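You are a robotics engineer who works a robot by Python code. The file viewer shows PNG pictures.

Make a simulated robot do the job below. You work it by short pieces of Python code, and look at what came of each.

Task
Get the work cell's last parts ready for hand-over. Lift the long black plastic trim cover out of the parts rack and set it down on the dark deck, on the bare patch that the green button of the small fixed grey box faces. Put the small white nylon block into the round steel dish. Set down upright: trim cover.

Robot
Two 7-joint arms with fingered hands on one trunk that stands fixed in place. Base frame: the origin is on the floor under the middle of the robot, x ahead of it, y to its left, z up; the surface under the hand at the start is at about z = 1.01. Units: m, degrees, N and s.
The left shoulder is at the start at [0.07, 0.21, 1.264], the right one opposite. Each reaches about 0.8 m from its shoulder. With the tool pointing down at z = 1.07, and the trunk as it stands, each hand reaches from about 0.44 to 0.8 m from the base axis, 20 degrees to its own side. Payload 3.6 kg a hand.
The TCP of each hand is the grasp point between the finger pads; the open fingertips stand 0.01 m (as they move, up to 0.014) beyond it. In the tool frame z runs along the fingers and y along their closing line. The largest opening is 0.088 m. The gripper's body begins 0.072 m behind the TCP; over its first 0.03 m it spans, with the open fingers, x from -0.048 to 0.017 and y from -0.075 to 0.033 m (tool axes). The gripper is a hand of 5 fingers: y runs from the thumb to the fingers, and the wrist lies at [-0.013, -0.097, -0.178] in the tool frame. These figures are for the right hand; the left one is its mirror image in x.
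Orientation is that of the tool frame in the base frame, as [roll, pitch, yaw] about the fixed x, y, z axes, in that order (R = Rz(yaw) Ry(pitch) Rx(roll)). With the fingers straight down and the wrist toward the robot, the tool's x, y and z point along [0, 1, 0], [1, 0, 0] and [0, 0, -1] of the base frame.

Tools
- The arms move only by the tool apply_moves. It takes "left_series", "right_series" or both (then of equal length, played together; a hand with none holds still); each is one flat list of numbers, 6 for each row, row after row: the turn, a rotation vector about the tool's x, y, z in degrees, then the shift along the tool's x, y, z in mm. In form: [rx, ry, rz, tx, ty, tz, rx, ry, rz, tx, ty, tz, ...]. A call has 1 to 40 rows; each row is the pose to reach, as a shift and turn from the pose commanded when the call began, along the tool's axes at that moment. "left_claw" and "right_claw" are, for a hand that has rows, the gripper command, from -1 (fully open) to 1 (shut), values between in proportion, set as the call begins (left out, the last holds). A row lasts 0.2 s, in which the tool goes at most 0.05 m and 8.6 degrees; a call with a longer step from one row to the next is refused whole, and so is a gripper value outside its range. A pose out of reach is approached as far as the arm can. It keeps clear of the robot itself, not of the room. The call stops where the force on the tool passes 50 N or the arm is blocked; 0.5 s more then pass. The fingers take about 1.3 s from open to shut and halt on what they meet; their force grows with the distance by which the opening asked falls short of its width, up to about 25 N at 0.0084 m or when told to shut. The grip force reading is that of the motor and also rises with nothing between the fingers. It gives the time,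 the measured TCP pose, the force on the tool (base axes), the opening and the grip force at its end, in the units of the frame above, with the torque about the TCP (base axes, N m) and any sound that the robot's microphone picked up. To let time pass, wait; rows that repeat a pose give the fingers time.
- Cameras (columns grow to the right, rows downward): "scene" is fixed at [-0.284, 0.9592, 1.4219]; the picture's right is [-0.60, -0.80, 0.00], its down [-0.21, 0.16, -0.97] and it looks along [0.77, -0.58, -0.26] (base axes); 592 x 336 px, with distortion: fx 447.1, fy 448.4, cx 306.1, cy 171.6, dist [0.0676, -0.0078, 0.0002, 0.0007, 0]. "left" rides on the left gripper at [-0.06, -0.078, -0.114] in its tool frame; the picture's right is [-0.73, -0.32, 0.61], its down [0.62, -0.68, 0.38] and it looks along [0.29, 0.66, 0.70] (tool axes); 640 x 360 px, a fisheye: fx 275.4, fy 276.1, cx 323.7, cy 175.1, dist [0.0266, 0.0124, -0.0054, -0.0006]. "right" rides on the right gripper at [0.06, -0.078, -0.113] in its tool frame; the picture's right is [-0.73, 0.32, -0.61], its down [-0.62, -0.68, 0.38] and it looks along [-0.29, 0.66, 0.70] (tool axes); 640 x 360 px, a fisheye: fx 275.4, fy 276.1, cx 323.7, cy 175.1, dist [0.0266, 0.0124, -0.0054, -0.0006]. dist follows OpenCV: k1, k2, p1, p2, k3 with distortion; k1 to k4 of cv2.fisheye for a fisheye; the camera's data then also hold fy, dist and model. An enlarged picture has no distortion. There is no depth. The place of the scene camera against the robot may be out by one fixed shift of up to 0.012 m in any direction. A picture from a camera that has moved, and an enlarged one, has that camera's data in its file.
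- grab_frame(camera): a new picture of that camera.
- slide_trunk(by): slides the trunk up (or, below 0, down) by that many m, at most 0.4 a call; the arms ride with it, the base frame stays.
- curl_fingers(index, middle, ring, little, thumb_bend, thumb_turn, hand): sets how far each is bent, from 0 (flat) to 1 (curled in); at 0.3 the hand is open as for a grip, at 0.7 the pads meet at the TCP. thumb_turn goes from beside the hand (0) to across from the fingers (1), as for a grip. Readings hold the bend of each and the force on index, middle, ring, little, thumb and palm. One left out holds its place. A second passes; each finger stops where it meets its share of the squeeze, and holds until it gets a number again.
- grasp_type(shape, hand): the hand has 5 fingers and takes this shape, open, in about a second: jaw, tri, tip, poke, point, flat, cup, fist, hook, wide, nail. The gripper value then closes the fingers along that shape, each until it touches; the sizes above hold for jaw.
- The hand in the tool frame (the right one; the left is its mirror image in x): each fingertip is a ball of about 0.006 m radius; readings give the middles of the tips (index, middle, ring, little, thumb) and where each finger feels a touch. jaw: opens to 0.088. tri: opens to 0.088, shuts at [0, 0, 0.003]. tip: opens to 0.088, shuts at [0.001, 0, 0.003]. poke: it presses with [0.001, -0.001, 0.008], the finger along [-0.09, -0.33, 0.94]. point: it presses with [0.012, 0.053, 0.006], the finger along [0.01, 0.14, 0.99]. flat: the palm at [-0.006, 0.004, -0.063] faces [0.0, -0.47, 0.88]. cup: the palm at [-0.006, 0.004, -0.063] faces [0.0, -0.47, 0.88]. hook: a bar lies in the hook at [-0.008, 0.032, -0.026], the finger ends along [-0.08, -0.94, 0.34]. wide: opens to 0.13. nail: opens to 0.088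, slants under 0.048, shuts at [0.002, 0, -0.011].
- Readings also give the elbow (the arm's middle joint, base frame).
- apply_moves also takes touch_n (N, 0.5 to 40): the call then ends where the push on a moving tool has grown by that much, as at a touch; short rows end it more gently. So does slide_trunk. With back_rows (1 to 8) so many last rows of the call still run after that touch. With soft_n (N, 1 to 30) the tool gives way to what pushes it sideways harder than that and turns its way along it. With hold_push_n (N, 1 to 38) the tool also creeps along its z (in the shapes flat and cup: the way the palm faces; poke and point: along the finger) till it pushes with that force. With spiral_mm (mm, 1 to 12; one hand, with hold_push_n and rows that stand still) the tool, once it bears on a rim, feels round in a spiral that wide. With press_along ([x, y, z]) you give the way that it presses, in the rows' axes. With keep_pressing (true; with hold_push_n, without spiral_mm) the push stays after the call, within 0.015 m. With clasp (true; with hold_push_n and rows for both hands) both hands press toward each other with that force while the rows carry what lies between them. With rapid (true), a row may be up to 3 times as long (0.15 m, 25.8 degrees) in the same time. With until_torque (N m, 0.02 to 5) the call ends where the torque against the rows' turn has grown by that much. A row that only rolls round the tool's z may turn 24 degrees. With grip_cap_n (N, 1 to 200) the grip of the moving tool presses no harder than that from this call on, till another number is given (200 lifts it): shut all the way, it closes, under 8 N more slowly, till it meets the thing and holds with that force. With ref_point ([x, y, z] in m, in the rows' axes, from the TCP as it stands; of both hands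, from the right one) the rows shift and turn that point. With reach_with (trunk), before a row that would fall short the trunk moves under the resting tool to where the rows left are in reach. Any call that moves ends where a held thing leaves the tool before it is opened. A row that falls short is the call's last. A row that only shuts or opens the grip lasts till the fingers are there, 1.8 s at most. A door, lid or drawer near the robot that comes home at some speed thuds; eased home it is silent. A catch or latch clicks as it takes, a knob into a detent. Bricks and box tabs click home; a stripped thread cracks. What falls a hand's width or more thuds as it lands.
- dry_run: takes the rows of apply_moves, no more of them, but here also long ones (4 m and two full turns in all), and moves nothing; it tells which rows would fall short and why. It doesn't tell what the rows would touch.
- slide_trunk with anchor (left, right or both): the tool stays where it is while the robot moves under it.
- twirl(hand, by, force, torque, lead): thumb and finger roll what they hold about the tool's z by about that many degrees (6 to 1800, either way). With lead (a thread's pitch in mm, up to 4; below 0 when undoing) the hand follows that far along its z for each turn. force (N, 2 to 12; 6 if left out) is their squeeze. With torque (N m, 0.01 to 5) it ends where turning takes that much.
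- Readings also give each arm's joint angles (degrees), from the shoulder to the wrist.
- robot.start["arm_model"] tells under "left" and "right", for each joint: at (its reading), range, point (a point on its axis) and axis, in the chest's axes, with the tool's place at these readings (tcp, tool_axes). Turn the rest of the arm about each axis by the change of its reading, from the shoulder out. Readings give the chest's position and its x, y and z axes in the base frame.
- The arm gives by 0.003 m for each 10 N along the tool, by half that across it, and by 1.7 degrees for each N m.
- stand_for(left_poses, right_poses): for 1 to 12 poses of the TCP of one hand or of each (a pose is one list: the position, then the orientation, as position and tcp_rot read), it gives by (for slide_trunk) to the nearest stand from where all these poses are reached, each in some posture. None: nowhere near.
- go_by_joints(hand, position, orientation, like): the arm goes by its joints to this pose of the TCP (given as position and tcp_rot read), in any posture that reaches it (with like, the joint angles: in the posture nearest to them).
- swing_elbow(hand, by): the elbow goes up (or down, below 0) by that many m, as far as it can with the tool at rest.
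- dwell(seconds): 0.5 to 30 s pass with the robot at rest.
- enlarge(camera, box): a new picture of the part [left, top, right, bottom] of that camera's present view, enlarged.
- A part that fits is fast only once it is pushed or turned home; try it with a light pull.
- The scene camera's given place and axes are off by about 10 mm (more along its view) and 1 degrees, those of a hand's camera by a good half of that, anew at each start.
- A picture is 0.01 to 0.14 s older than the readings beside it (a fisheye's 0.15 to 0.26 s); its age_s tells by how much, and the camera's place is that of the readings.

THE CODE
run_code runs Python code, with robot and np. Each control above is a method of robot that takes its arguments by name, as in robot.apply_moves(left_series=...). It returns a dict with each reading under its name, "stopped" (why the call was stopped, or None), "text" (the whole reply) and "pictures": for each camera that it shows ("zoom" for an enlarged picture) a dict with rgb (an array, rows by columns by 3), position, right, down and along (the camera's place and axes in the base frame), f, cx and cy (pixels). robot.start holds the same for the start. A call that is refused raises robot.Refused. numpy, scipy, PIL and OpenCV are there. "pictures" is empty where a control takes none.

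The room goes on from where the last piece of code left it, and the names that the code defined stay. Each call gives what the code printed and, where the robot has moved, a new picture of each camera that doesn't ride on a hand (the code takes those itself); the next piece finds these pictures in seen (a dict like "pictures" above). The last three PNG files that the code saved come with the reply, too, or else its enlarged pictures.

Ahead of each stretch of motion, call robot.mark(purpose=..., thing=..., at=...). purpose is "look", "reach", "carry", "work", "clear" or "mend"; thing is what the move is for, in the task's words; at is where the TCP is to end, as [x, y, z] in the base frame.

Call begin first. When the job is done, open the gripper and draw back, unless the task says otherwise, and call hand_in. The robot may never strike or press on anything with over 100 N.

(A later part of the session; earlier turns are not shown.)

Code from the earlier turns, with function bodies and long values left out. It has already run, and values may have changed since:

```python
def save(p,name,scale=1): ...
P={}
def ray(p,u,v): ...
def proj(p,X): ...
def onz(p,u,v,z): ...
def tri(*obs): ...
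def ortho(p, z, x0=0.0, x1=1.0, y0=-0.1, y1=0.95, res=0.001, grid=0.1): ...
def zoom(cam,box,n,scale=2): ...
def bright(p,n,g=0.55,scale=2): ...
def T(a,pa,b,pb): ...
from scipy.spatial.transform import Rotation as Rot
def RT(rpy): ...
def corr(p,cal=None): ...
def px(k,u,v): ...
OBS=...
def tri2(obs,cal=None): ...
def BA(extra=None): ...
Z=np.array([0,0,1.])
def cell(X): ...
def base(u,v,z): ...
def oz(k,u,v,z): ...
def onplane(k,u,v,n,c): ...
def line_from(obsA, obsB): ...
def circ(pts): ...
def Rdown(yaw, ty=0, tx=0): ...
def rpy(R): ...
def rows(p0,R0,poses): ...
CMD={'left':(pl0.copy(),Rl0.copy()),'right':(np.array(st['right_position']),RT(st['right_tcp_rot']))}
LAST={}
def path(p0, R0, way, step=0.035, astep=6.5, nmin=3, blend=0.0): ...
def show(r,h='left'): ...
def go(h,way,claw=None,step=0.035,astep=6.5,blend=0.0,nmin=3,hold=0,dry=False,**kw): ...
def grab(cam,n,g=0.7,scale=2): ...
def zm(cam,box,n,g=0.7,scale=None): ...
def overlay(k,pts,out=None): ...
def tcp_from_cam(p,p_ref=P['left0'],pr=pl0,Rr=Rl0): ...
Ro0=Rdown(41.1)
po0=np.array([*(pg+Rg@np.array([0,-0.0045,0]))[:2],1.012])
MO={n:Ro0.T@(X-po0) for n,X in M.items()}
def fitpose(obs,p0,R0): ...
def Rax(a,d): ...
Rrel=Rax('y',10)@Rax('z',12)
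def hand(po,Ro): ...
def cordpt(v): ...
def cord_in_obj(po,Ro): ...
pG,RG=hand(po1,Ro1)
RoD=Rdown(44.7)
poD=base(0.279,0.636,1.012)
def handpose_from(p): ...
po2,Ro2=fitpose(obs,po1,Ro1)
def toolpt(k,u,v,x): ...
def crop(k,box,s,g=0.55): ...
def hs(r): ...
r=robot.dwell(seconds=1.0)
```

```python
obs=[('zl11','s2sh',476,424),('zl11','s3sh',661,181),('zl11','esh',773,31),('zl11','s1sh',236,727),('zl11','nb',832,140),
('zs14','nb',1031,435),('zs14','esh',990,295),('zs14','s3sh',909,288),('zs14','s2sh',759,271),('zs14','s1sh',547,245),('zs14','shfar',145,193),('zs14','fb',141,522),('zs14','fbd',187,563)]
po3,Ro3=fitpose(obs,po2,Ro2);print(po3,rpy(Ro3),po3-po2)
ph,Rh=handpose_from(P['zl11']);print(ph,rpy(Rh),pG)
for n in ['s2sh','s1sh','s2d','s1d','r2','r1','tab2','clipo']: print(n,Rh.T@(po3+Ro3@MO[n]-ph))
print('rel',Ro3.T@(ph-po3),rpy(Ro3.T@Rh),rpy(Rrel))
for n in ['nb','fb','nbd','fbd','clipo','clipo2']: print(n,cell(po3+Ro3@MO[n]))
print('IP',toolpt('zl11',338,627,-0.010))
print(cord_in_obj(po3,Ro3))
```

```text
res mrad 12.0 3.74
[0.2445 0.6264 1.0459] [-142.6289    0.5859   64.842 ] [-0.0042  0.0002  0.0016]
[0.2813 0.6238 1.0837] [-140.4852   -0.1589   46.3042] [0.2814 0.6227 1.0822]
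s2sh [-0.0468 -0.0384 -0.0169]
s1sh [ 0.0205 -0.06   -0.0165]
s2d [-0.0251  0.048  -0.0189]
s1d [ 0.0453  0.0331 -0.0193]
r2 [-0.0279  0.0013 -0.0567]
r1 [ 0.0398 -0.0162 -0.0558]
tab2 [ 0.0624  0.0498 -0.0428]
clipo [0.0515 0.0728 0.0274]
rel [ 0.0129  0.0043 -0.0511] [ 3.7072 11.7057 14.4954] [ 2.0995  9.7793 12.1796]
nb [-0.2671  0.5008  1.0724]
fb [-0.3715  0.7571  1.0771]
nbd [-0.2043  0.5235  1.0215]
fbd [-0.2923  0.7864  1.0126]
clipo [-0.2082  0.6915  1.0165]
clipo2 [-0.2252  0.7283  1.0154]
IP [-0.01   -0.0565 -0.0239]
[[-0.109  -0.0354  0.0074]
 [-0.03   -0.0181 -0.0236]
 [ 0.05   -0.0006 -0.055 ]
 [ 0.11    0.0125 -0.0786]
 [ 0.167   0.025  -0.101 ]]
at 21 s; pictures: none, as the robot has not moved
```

```python
def wall(X):
    # signed clearance to the side wall and depth below the shoulder, for a point in the cover's frame
    x,y,z=X
    if y<0: xs=[-0.1032,-0.0755,-0.026,0.0431,0.166];ys=[0.0385,0.0408,0.0441,0.0486,0.0511];zs=[-0.0461,-0.0515,-0.0605,-0.0752,-0.1003]
    else: xs=[-0.1037,-0.0762,-0.0263,0.0439,0.17];ys=[0.0393,0.0414,0.0449,0.0478,0.0475];zs=[-0.0483,-0.0526,-0.0614,-0.077,-0.1003]
    zsh=np.interp(x,xs,zs);return np.array([x,abs(y)-np.interp(x,xs,ys)-0.03*(z-zsh),z-zsh])
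r=LAST['r']
for n,t,c in zip('imrlt',r['left_fingertips'],r['left_touch']):
    print(n,'tip',wall(Ro3.T@(ph+Rh@np.array(t)-po3)),'touch',None if c is None else wall(Ro3.T@(ph+Rh@np.array(c)-po3)))
print('first grip')
p1,R1=handpose_from(P['left3'])
for n,t,c in zip('imrlt',[[-0.0036,0.0512,0.0008],[0.0099,0.0513,0.003],[0.0238,0.0515,0.0003],[0.0383,0.0459,-0.0146],[-0.0015,-0.051,0.0007]],[[-0.0054,0.0449,-0.0126],[0.0092,0.047,0.0029],[0.0227,0.0481,-0.0009],[0.0373,0.0439,-0.0132],[-0.0007,-0.0459,-0.0113]]):
    print(n,'tip',wall(Ro0.T@(p1+R1@np.array(t)-po0)),'touch',wall(Ro0.T@(p1+R1@np.array(c)-po0)))
```

```text
i tip [-0.0045  0.0087  0.0195] touch [-0.007   0.0019  0.0055]
m tip [0.0113 0.0044 0.0242] touch [0.0124 0.0019 0.0238]
r tip [0.0244 0.0058 0.0211] touch [0.0243 0.0025 0.0204]
l tip [0.0322 0.0144 0.0025] touch None
t tip [0.024  0.004  0.0151] touch [ 0.0197 -0.0008  0.0016]
first grip
i tip [-0.0026  0.006   0.0165] touch [-0.0071  0.0003  0.0027]
m tip [0.0111 0.0055 0.0189] touch [0.0104 0.0012 0.0188]
r tip [0.0241 0.0053 0.0163] touch [0.0228 0.002  0.015 ]
l tip [ 0.0353 -0.0002  0.0012] touch [ 0.0346 -0.0022  0.0026]
t tip [-0.      0.0036  0.0153] touch [-0.0017 -0.001   0.003 ]
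at 21 s; pictures: none, as the robot has not moved
```

```python
pC,RC=CMD['left']
up=-Ro3[:,2]*0.6+Z*0.4;up/=np.linalg.norm(up)
robot.mark(purpose='mend',thing='long black plastic trim cover',at=[float(x) for x in pC+0.024*up])
r=go('left',[(pC+0.024*up,RC)],step=0.006,claw=1,grip_cap_n=12);hs(r)
grab('left','left10',0.55)
r=robot.dwell(seconds=1.0);LAST['r']=r;print(r['left_finger forces'],r['left_finger_force'],r['left_finger_gap'],r['left_moment']);hs(r)
grab('left','left11',0.55);zm('scene',[130,190,380,336],'zs16',0.55)
```

```text
stopped: None | t 22.4
  position [0.2902, 0.6194, 1.103]
  tcp_rot [-140.5, 0.3, 45.8]
  force [0.5, -0.9, -3.1]
  moment [-0.24, 0.05, -0.13]
  finger_gap 0.0933
  finger_force 12.2
  finger forces [13.6, 5.5, 0.8, 0.0, 16.2, 0.0]
  joint angles [6.4, 120.8, -36.8, 89.3, 122.0, -66.7, -63.6]
  elbow [0.0778, 0.4818, 1.409]
  cell [-0.2361  0.642   1.103 ] chest [0.0033, 0.0017, 1.2665]
   ["left joints allow a turn about the tool's z of: [40.0, -50.0]"]
 tips [[-0.0067, 0.0538, 0.0006], [0.008, 0.0457, 0.0041], [0.023, 0.0448, 0.0014], [0.0362, 0.0493, -0.0159], [0.0005, -0.0599, -0.0029]]
 touch [[-0.007, 0.0443, -0.0129], [0.0085, 0.0419, 0.0034], [0.0218, 0.04, 0.0007], None, [0.0005, -0.0525, -0.0153]]
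 bend [0.26, 0.34, 0.35, 0.3, 0.0, 0.97] mean F None
[11.3, 6.5, 0.9, 0.1, 15.5, 0.0] 12.5 0.0935 [-0.29, 0.02, -0.15]
 tips [[-0.0053, 0.0533, 0.0003], [0.0086, 0.0459, 0.0043], [0.023, 0.0448, 0.0014], [0.0366, 0.048, -0.0155], [0.0001, -0.0572, -0.0035]]
 touch [[-0.0072, 0.0439, -0.0128], [0.0081, 0.0415, 0.0038], [0.0219, 0.04, 0.001], None, [0.0012, -0.0526, -0.0145]]
 bend [0.27, 0.34, 0.35, 0.3, 0.0, 0.97] mean F [0.71, -1.12, -3.13]
at 23 s; pictures: scene, left10.png, left11.png, zs16.png
```

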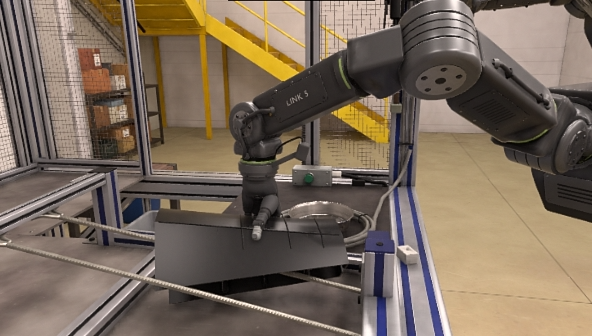

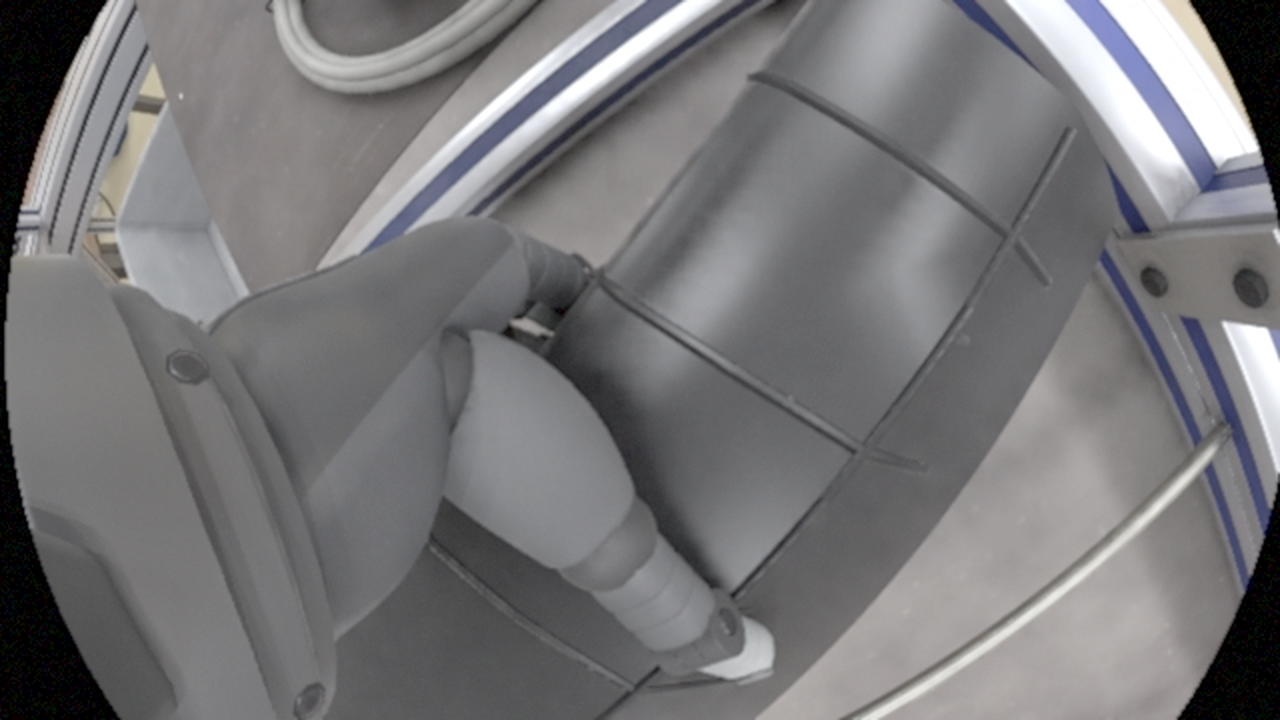

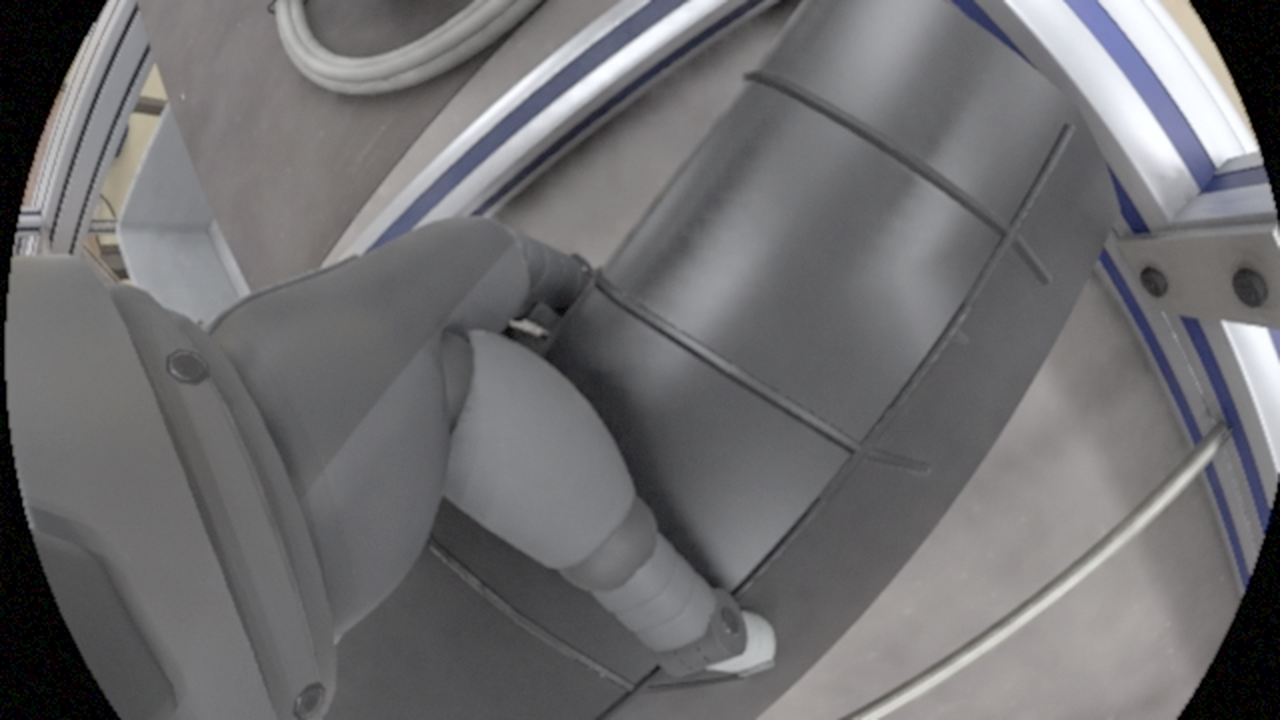

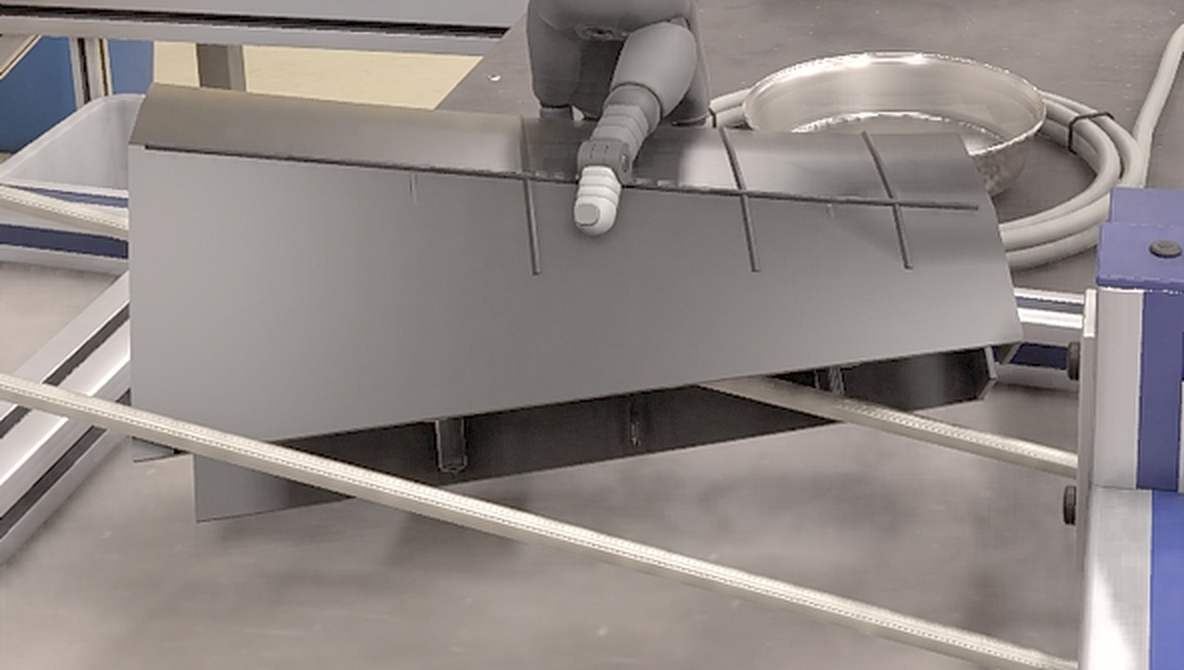

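```python
obs=[('zs16','nb',1021,342),('zs16','esh',977,208),('zs16','s3sh',893,202),('zs16','s2sh',742,192),('zs16','s1sh',529,176),('zs16','shfar',130,145),('zs16','fb',133,461),('zs16','fbd',197,522),('zs16','nbd',981,400),
('left11','s2sh',862,450),('left11','s3sh',1009,234),('left11','esh',1069,126),('left11','s1sh',638,686)]
po4,Ro4=fitpose(obs,po3,Ro3);print(po4,rpy(Ro4))
ph,Rh=handpose_from(P['left11']);print(ph,rpy(Rh))
print('rel',Ro4.T@(ph-po4),rpy(Ro4.T@Rh))
for n in ['nb','fb','nbd','fbd','clipo','clipo2']: print(n,cell(po4+Ro4@MO[n]))
print(cord_in_obj(po4,Ro4))
r=LAST['r']
for n,t,c in zip('imrlt',r['left_fingertips'],r['left_touch']):
    print(n,'tip',wall(Ro4.T@(ph+Rh@np.array(t)-po4)),'touch',None if c is None else wall(Ro4.T@(ph+Rh@np.array(c)-po4)))
com=po4+Ro4@np.array([0.04,0.005,-0.065]);W_=np.array([0,0,-2.3])
Fc=np.array(r['left_mean force'])-W_;Mc=np.array(r['left_moment'])-np.cross(com-ph,W_)
print('contact force in cover frame',Ro4.T@Fc,'line through',Ro4.T@(ph+np.cross(Fc,Mc)/(Fc@Fc)-po4))
# cord again from this view
print('cord1 near\n',line_from(('zs16',((715,385),(1076,465))),('zl6',((607,208),(830,60)))))
print('cord1 far\n',line_from(('zs16',((0,192),(128,222))),('zl7',((0,773),(78,735)))))
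```

```text
res mrad 6.4 2.29
[0.2474 0.6247 1.0677] [-138.689     4.0227   63.9761]
[0.2898 0.6205 1.1031] [-140.6768    0.2624   45.849 ]
rel [ 0.0123  0.006  -0.0537] [ 0.172  14.5979 11.486 ]
nb [-0.2644  0.504   1.1029]
fb [-0.3644  0.7618  1.0916]
nbd [-0.2037  0.5214  1.0476]
fbd [-0.2877  0.7845  1.0216]
clipo [-0.2051  0.6885  1.0293]
clipo2 [-0.2215  0.7255  1.0261]
[[-0.109  -0.0176  0.0325]
 [-0.03   -0.0064 -0.0026]
 [ 0.05    0.0049 -0.0382]
 [ 0.11    0.0134 -0.0649]
 [ 0.167   0.0214 -0.0902]]
i tip [-0.0032  0.011   0.0147] touch [-0.0064  0.0013  0.0017]
m tip [0.0125 0.0058 0.0185] touch [0.0127 0.0014 0.0182]
r tip [0.0256 0.0069 0.015 ] touch [0.0254 0.002  0.0148]
l tip [ 0.0337  0.0121 -0.003 ] touch None
t tip [0.0229 0.0025 0.0137] touch [ 0.0203 -0.0012  0.0022]
contact force in cover frame [-0.635   1.4271 -0.087 ] line through [0.1587 0.0759 0.0255]
cord1 near
 [[-0.2661  0.5     1.0617]
 [-0.2556  0.6     1.0712]
 [-0.2503  0.65    1.0759]
 [-0.2451  0.7     1.0807]
 [-0.2325  0.82    1.0921]
 [-0.2137  1.      1.1092]]
cord1 far
 [[-0.2879  0.5     1.082 ]
 [-0.2763  0.6     1.0925]
 [-0.2705  0.65    1.0978]
 [-0.2647  0.7     1.103 ]
 [-0.2508  0.82    1.1157]
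 [-0.23    1.      1.1346]]
at 23 s; pictures: none, as the robot has not moved
```

```python
prel=Ro4.T@(ph-po4);Rrel=Ro4.T@Rh
dP=CMD['left'][0]-ph;dR=Rh.T@CMD['left'][1]
def handc(po,Ro):
    p,R=hand(po,Ro);return p+dP,R@dR
RoE=RT([-141,0.5,61])
ea=(po4+Ro4@np.array([0,0.008,-0.011]),Ro4)
eb=(po4+Ro4@np.array([0,0.016,-0.045]),Rot.from_rotvec(0.5*Rot.from_matrix(RoE@Ro4.T).as_rotvec()).as_matrix()@Ro4)
ec=(po4+Ro4@np.array([0,0.012,-0.105]),RoE)
for e in (ea,eb,ec): print(cord_in_obj(*e)[-2:].ravel(),'lowest',min((e[0]+e[1]@m)[2] for m in MO.values()).round(3),cell(hand(*e)[0]))
way=[handc(*e) for e in (ea,eb,ec)]
print(go('left',way,step=0.012,blend=0.01,dry=True))
robot.mark(purpose='carry',thing='long black plastic trim cover',at=[float(x) for x in hand(poD,RoD)[0]])
r=go('left',way,step=0.012,blend=0.01);hs(r)
grab('left','left12',0.55);zm('scene',[130,150,380,296],'zs17',0.55)
```

```text
[ 0.11    0.0054 -0.0539  0.167   0.0134 -0.0792] lowest 1.025 [-0.2247  0.647   1.106 ]
[ 0.11   -0.0024 -0.0152  0.167   0.006  -0.0377] lowest 1.051 [-0.198   0.6557  1.1275]
[0.11   0.0002 0.0476 0.167  0.0089 0.0279] lowest 1.104 [-0.1643  0.6688  1.1763]
every row is in reach
left fingertips at the last pose, as now bent (base frame): [[0.385, 0.554, 1.143], [0.391, 0.569, 1.146], [0.401, 0.578, 1.15], [0.419, 0.577, 1.162], [0.328, 0.615, 1.216]]
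stopped: None | t 26.3
  position [0.3589, 0.5866, 1.1775]
  tcp_rot [-141.1, -4.1, 43.5]
  force [0.2, -0.4, -3.0]
  moment [-0.01, 0.04, -0.02]
  finger_gap 0.0933
  finger_force 12.4
  finger forces [10.6, 5.2, 1.1, 0.1, 16.1, 0.0]
  joint angles [-4.7, 127.9, -18.9, 85.5, 127.6, -70.7, -61.0]
  elbow [0.1136, 0.4583, 1.4455]
  cell [-0.1645  0.6677  1.1775] chest [0.0026, 0.003, 1.2658]
   ["left joints allow a turn about the tool's z of: [30.0, -130.0]"]
 tips [[-0.0044, 0.0532, 0.0007], [0.0092, 0.0454, 0.0045], [0.0228, 0.0435, 0.0009], [0.0366, 0.048, -0.0155], [-0.0004, -0.0579, -0.0025]]
 touch [[-0.006, 0.0437, -0.0133], [0.0087, 0.0411, 0.004], [0.0222, 0.0396, 0.0007], None, [-0.0001, -0.0528, -0.0144]]
 bend [0.28, 0.34, 0.36, 0.3, 0.0, 0.96] mean F None
at 26 s; pictures: scene, left12.png, zs17.png
```

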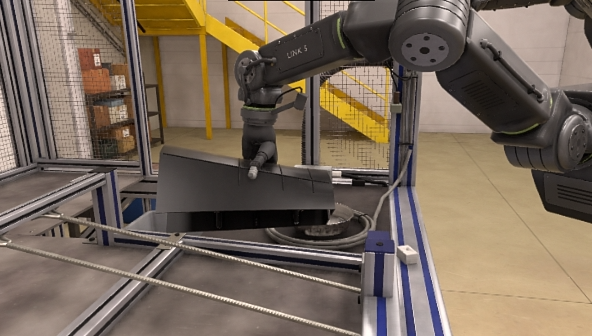

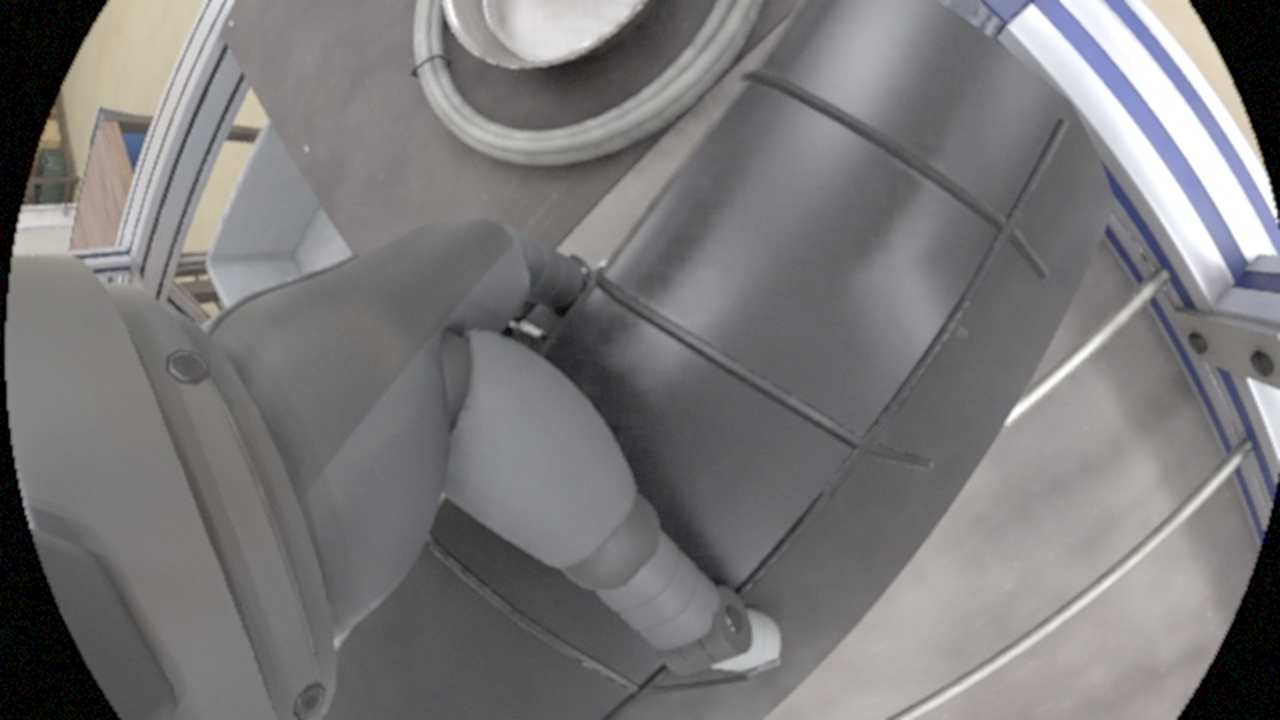

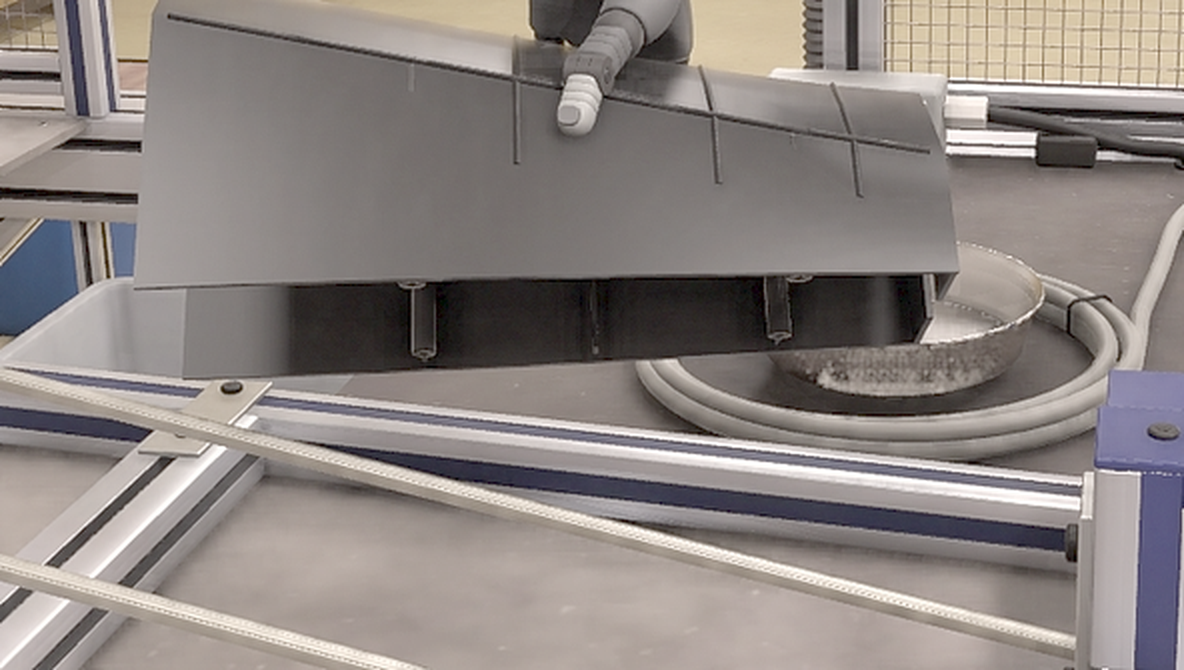

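```python
obs=[('zs17','nb',958,271),('zs17','esh',928,151),('zs17','s3sh',851,138),('zs17','s2sh',713,115),('zs17','s1sh',517,77),('zs17','shfar',153,12),('zs17','fb',134,290),('zs17','fbd',183,379),('zs17','nbd',918,343),
('left12','s2sh',863,447),('left12','s3sh',1005,228),('left12','esh',1063,121),('left12','s1sh',641,687)]
ph,Rh=handpose_from(P['left12'])
po5,Ro5=fitpose(obs,ph-Rh@Rrel.T@prel,Rh@Rrel.T);print(cell(po5),rpy(Ro5))
prel=Ro5.T@(ph-po5);Rrel=Ro5.T@Rh;print('rel',prel,rpy(Rrel))
dP=np.zeros(3);dR=np.eye(3)
ws=[(base(-0.03,0.645,1.128),RT([-152,0,55])),(base(0.16,0.64,1.10),RT([-172,0,48])),(poD+0.072*Z,RoD),(poD+0.022*Z,RoD)]
way=[hand(*w) for w in ws];bl=[0.08,0.06,0.03]
for p,R in path(*CMD['left'],way,0.02,4,3,bl)[::2]:
    Ro=R@Rrel.T;po=p-Ro@prel;C=np.array([cell(po+Ro@m) for m in MO.values()]);print(cell(p),'u',C[:,0].min(),C[:,0].max(),'v',C[:,1].min(),C[:,1].max(),'zmin',C[:,2].min())
print(len(path(*CMD['left'],way,0.02,4,3,bl)))
print(go('left',way,step=0.02,astep=4,blend=bl,dry=True))
```

```text
res mrad 8.5 2.56
[-0.1987  0.6452  1.1399] [-140.4084   -0.6677   62.4976]
rel [ 0.0121  0.0062 -0.0541] [-0.0401 14.7564 12.473 ]
[-0.1567  0.6674  1.1774] u -0.28 -0.0931 v 0.5306 0.8361 zmin 1.1076
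[-0.1239  0.6663  1.1765] u -0.2438 -0.0588 v 0.5306 0.8346 zmin 1.1062
[-0.0846  0.6651  1.1753] u -0.2001 -0.0178 v 0.5306 0.8326 zmin 1.1049
[-0.0453  0.6637  1.1738] u -0.1561 0.0228 v 0.5307 0.8305 zmin 1.1036
[-0.006   0.6622  1.1715] u -0.1118 0.0629 v 0.5306 0.8279 zmin 1.1018
[0.0332 0.6604 1.1683] u -0.0671 0.1025 v 0.5304 0.8251 zmin 1.0996
[0.0723 0.6584 1.1643] u -0.022 0.1414 v 0.5299 0.8219 zmin 1.0972
[0.1114 0.6562 1.1598] u 0.0237 0.1796 v 0.5294 0.8186 zmin 1.0949
[0.1504 0.6542 1.1552] u 0.0696 0.2224 v 0.529 0.8153 zmin 1.093
[0.1895 0.6522 1.1505] u 0.115 0.2648 v 0.5284 0.8122 zmin 1.0908
[0.2285 0.6505 1.1455] u 0.1599 0.3064 v 0.5279 0.8095 zmin 1.0881
[0.2672 0.6489 1.1392] u 0.2042 0.3473 v 0.5272 0.807 zmin 1.0839
[0.2852 0.6481 1.1078] u 0.2248 0.3662 v 0.527 0.8059 zmin 1.0537
[0.2852 0.6481 1.0881] u 0.2248 0.3662 v 0.527 0.8059 zmin 1.034
27
every row is in reach
left fingertips at the last pose, as now bent (base frame): [[0.686, 0.207, 1.085], [0.693, 0.22, 1.085], [0.704, 0.228, 1.092], [0.713, 0.229, 1.111], [0.629, 0.302, 1.089]]
at 26 s; pictures: scene
```

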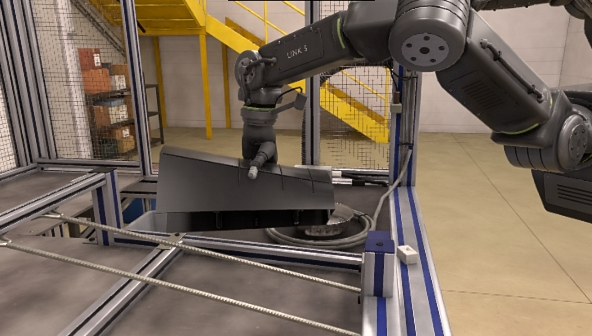

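```python
r=go('left',way,step=0.02,astep=4,blend=bl);
if r.get('left_touch'): hs(r)
grab('left','left13',0.55);zm('right',[20,0,300,250],'zr3',0.6);zm('scene',[210,130,390,240],'zs18',0.55)
```

```text
stopped: None | t 32.4
  position [0.6622, 0.2531, 1.085]
  tcp_rot [180.0, -14.9, 32.3]
  force [0.6, 0.3, -2.0]
  moment [-0.02, 0.01, -0.03]
  finger_gap 0.0926
  finger_force 12.3
  finger forces [12.7, 4.7, 0.6, 0.0, 18.4, 0.1]
  joint angles [-65.8, 140.8, 44.9, 72.0, 139.7, -33.6, -56.6]
  elbow [0.3074, 0.3901, 1.349]
  cell [0.2859 0.6487 1.085 ] chest [0.0051, 0.0014, 1.2679]
   ["left joints allow a turn about the tool's z of: [10.0, -20.0]"]
 tips [[-0.0059, 0.0529, 0.0012], [0.0092, 0.0438, 0.0038], [0.0229, 0.0432, 0.0011], [0.0366, 0.048, -0.0155], [-0.0015, -0.0581, -0.0038]]
 touch [[-0.0072, 0.0431, -0.0095], [0.0096, 0.0412, 0.0048], [0.0225, 0.0374, 0.0006], None, [-0.001, -0.0535, -0.0136]]
 bend [0.27, 0.35, 0.36, 0.3, 0.0, 0.96] mean F None
at 32 s; pictures: scene, left13.png, zr3.png, zs18.png
```

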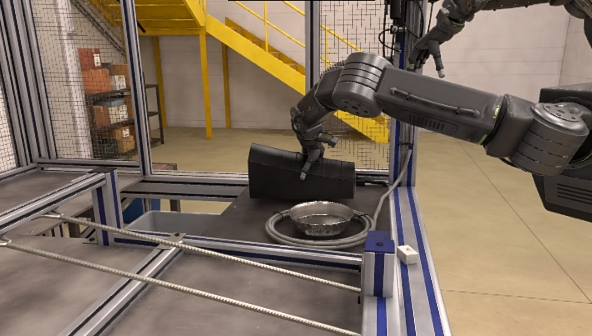

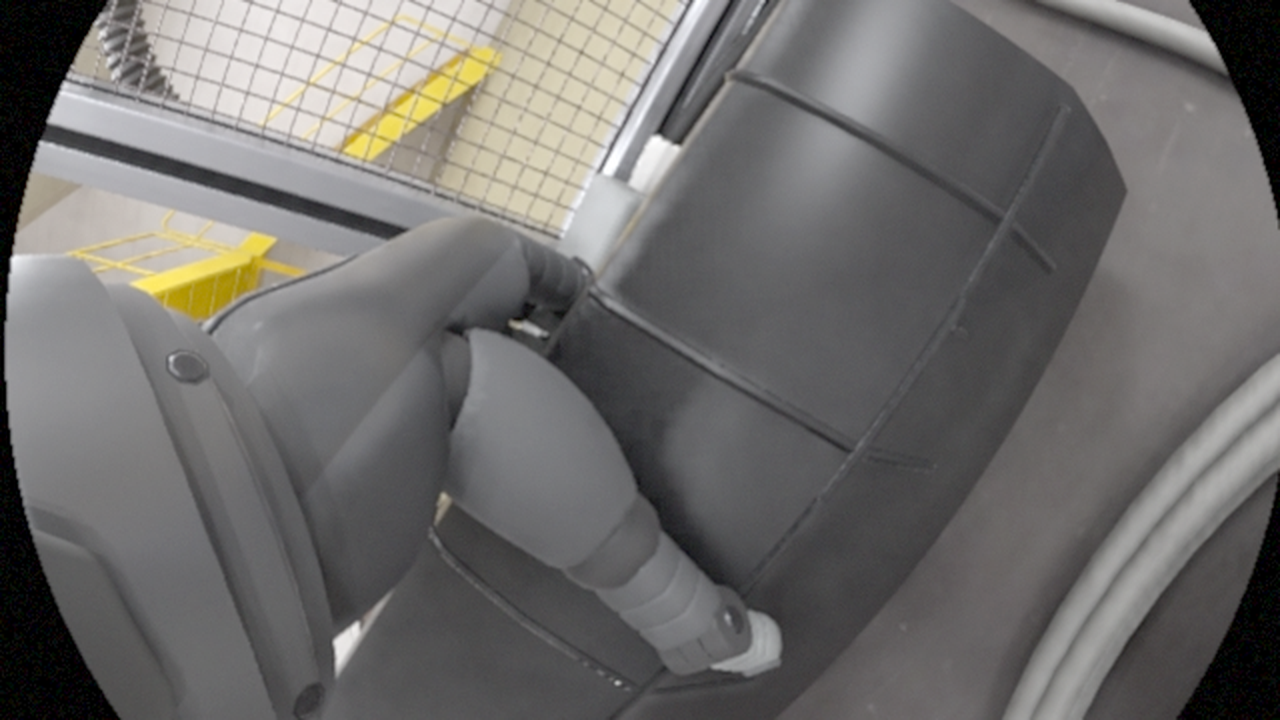

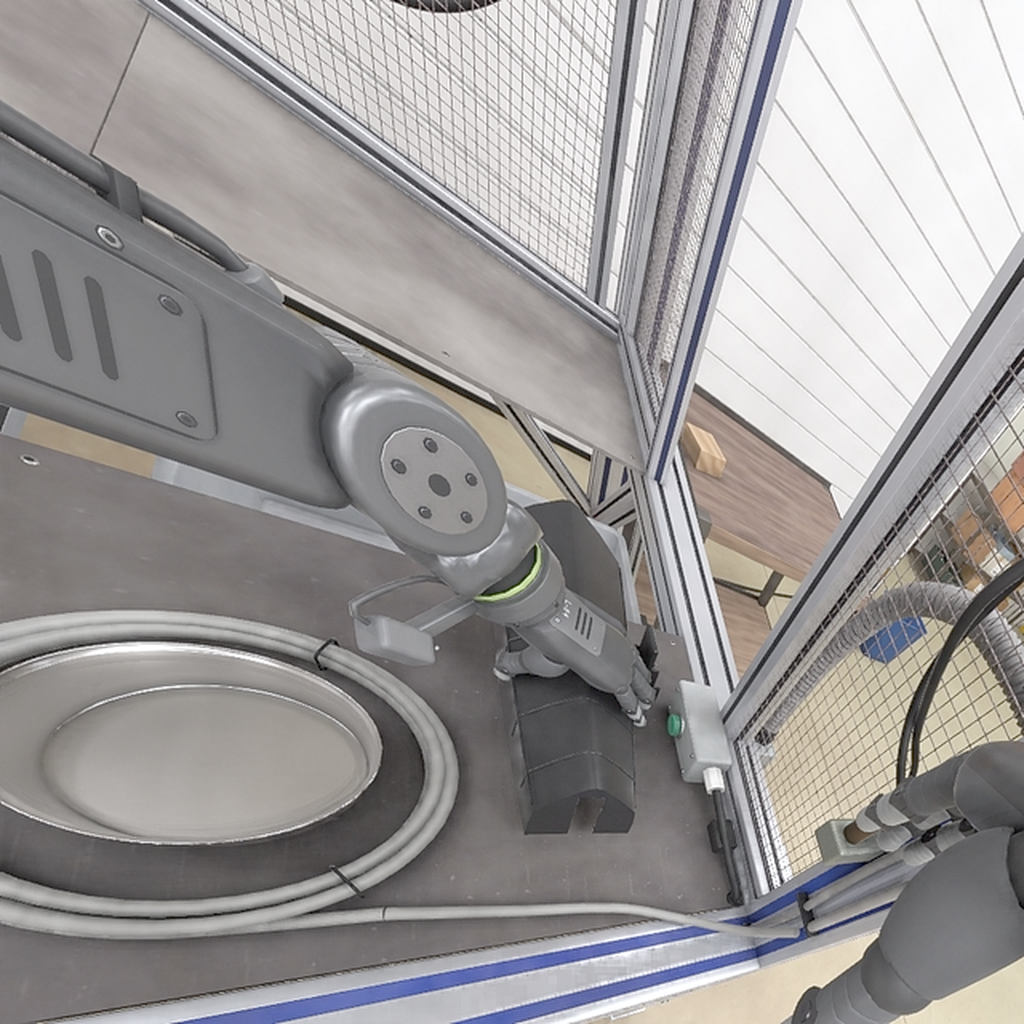

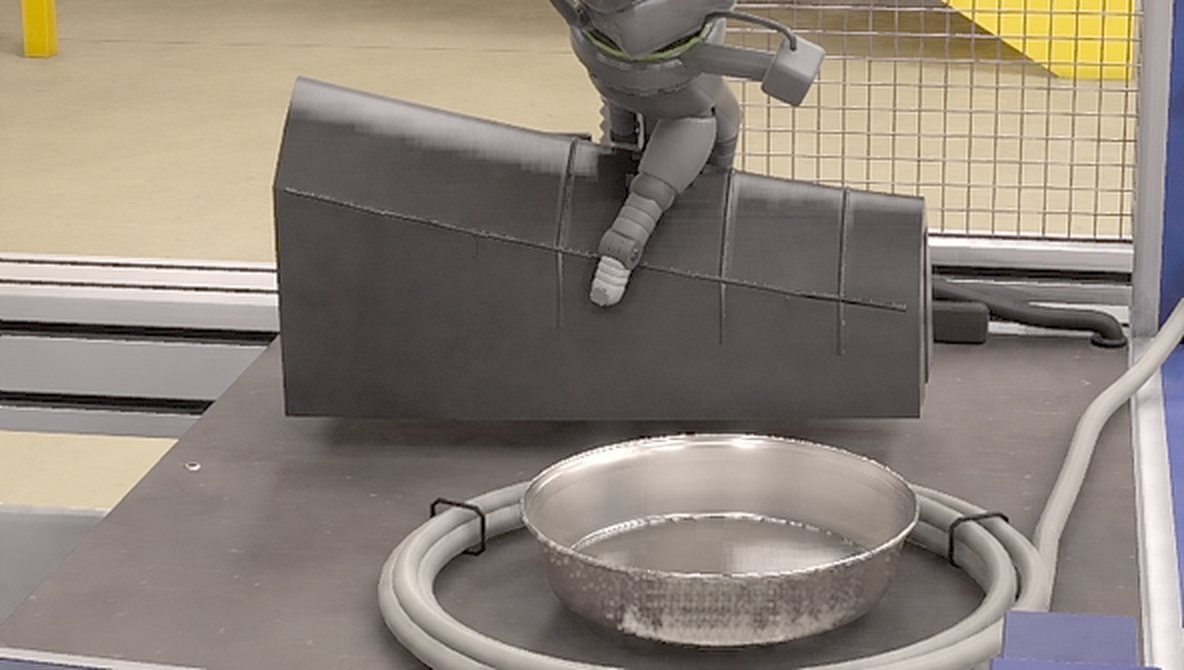

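```python
obs=[('zs18','nb',918,416),('zs18','esh',906,308),('zs18','s3sh',842,301),('zs18','s2sh',723,281),('zs18','s1sh',560,250),('zs18','shfar',275,186),('zs18','fb',286,414),
('left13','s2sh',858,451),('left13','s3sh',1005,219),('left13','esh',1064,107),('left13','s1sh',645,693),('left13','nb',1127,191),('zr3','nb',525,832),('zr3','nbd',629,833)]
po6,Ro6=fitpose(obs,poD+0.02*Z,RoD);print(cell(po6),rpy(Ro6))
ph,Rh=handpose_from(P['left13']);print(ph,rpy(Rh),CMD['left'][0],rpy(CMD['left'][1]))
print('rel',Ro6.T@(ph-po6),rpy(Ro6.T@Rh))
for n in ['nb','fb','nbd','fbd','clipo','clipo2','tab1','tab2']: print(n,cell(po6+Ro6@MO[n]))
print('btn',cell(tri2(OBS['btn'])[0]))
```

```text
res mrad 9.0 3.05
[0.2747 0.6332 1.0305] [-177.1781    2.6406   45.1565]
[0.6612 0.2525 1.085 ] [179.9175 -14.8612  32.3621] [0.6613 0.2531 1.0881] [179.9599 -14.7564  32.227 ]
rel [ 0.0118  0.0082 -0.0557] [-2.3622 18.0475 12.0834]
nb [0.2338 0.524  1.0375]
fb [0.2192 0.8001 1.0254]
nbd [0.3176 0.5247 1.0334]
fbd [0.3254 0.8017 1.0201]
clipo [0.3629 0.6853 1.054 ]
clipo2 [0.3603 0.7256 1.0497]
tab1 [0.3477 0.7278 1.123 ]
tab2 [0.3476 0.6894 1.1269]
btn [0.3827 0.6653 1.0404]
at 32 s; pictures: none, as the robot has not moved
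```

```python
prel=Ro6.T@(ph-po6);Rrel=Ro6.T@Rh
dP=CMD['left'][0]-ph;dR=Rh.T@CMD['left'][1]
poD=base(0.281,0.636,1.011)
way=[handc(poD+0.009*Z,RoD),handc(poD-0.007*Z,RoD)]
print(go('left',way,step=0.003,astep=1.2,dry=True))
r=go('left',way,step=0.003,astep=1.2,touch_n=3.0)
if r.get('left_touch'): hs(r)
grab('left','left14',0.55);zm('right',[150,40,280,200],'zr4',0.6);zm('scene',[210,130,390,240],'zs19',0.55)
```

```text
every row is in reach
left fingertips at the last pose, as now bent (base frame): [[0.687, 0.203, 1.06], [0.695, 0.219, 1.062], [0.705, 0.226, 1.069], [0.713, 0.226, 1.089], [0.631, 0.3, 1.062]]
CMD from measured
stopped: stopped in row 11 (left hand): the force on the tool changed by as much as was asked; the commanded pose now lies on the row's line, as far along as the tool got | t 35.0
  position [0.665, 0.2513, 1.067]
  tcp_rot [178.0, -18.1, 32.3]
  force [-0.5, -0.3, -1.0]
  moment [0.02, 0.11, 0.03]
  finger_gap 0.0926
  finger_force 12.0
  finger forces [11.1, 4.9, 0.9, 0.0, 16.9, 0.1]
  joint angles [-65.8, 141.6, 40.2, 74.6, 145.0, -25.5, -62.1]
  elbow [0.3099, 0.3855, 1.3494]
  cell [0.2891 0.6494 1.067 ] chest [0.0041, 0.002, 1.2678]
   ["left joints allow a turn about the tool's z of: [10.0, -10.0]", "stopped in row 11 (left hand): the force on the tool changed by as much as was asked; the commanded pose now lies on the row's line, as far along as the tool got"]
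 tips [[-0.0051, 0.053, 0.0013], [0.0092, 0.0438, 0.0038], [0.0229, 0.0432, 0.0011], [0.0366, 0.048, -0.0155], [-0.0004, -0.0589, -0.0037]]
 touch [[-0.006, 0.0434, -0.0099], [0.0093, 0.0414, 0.0035], [0.0217, 0.0386, 0.0007], None, [-0.0002, -0.0533, -0.0128]]
 bend [0.27, 0.35, 0.36, 0.3, 0.0, 0.96] mean F None
at 35 s; pictures: scene, left14.png, zr4.png, zs19.png
```

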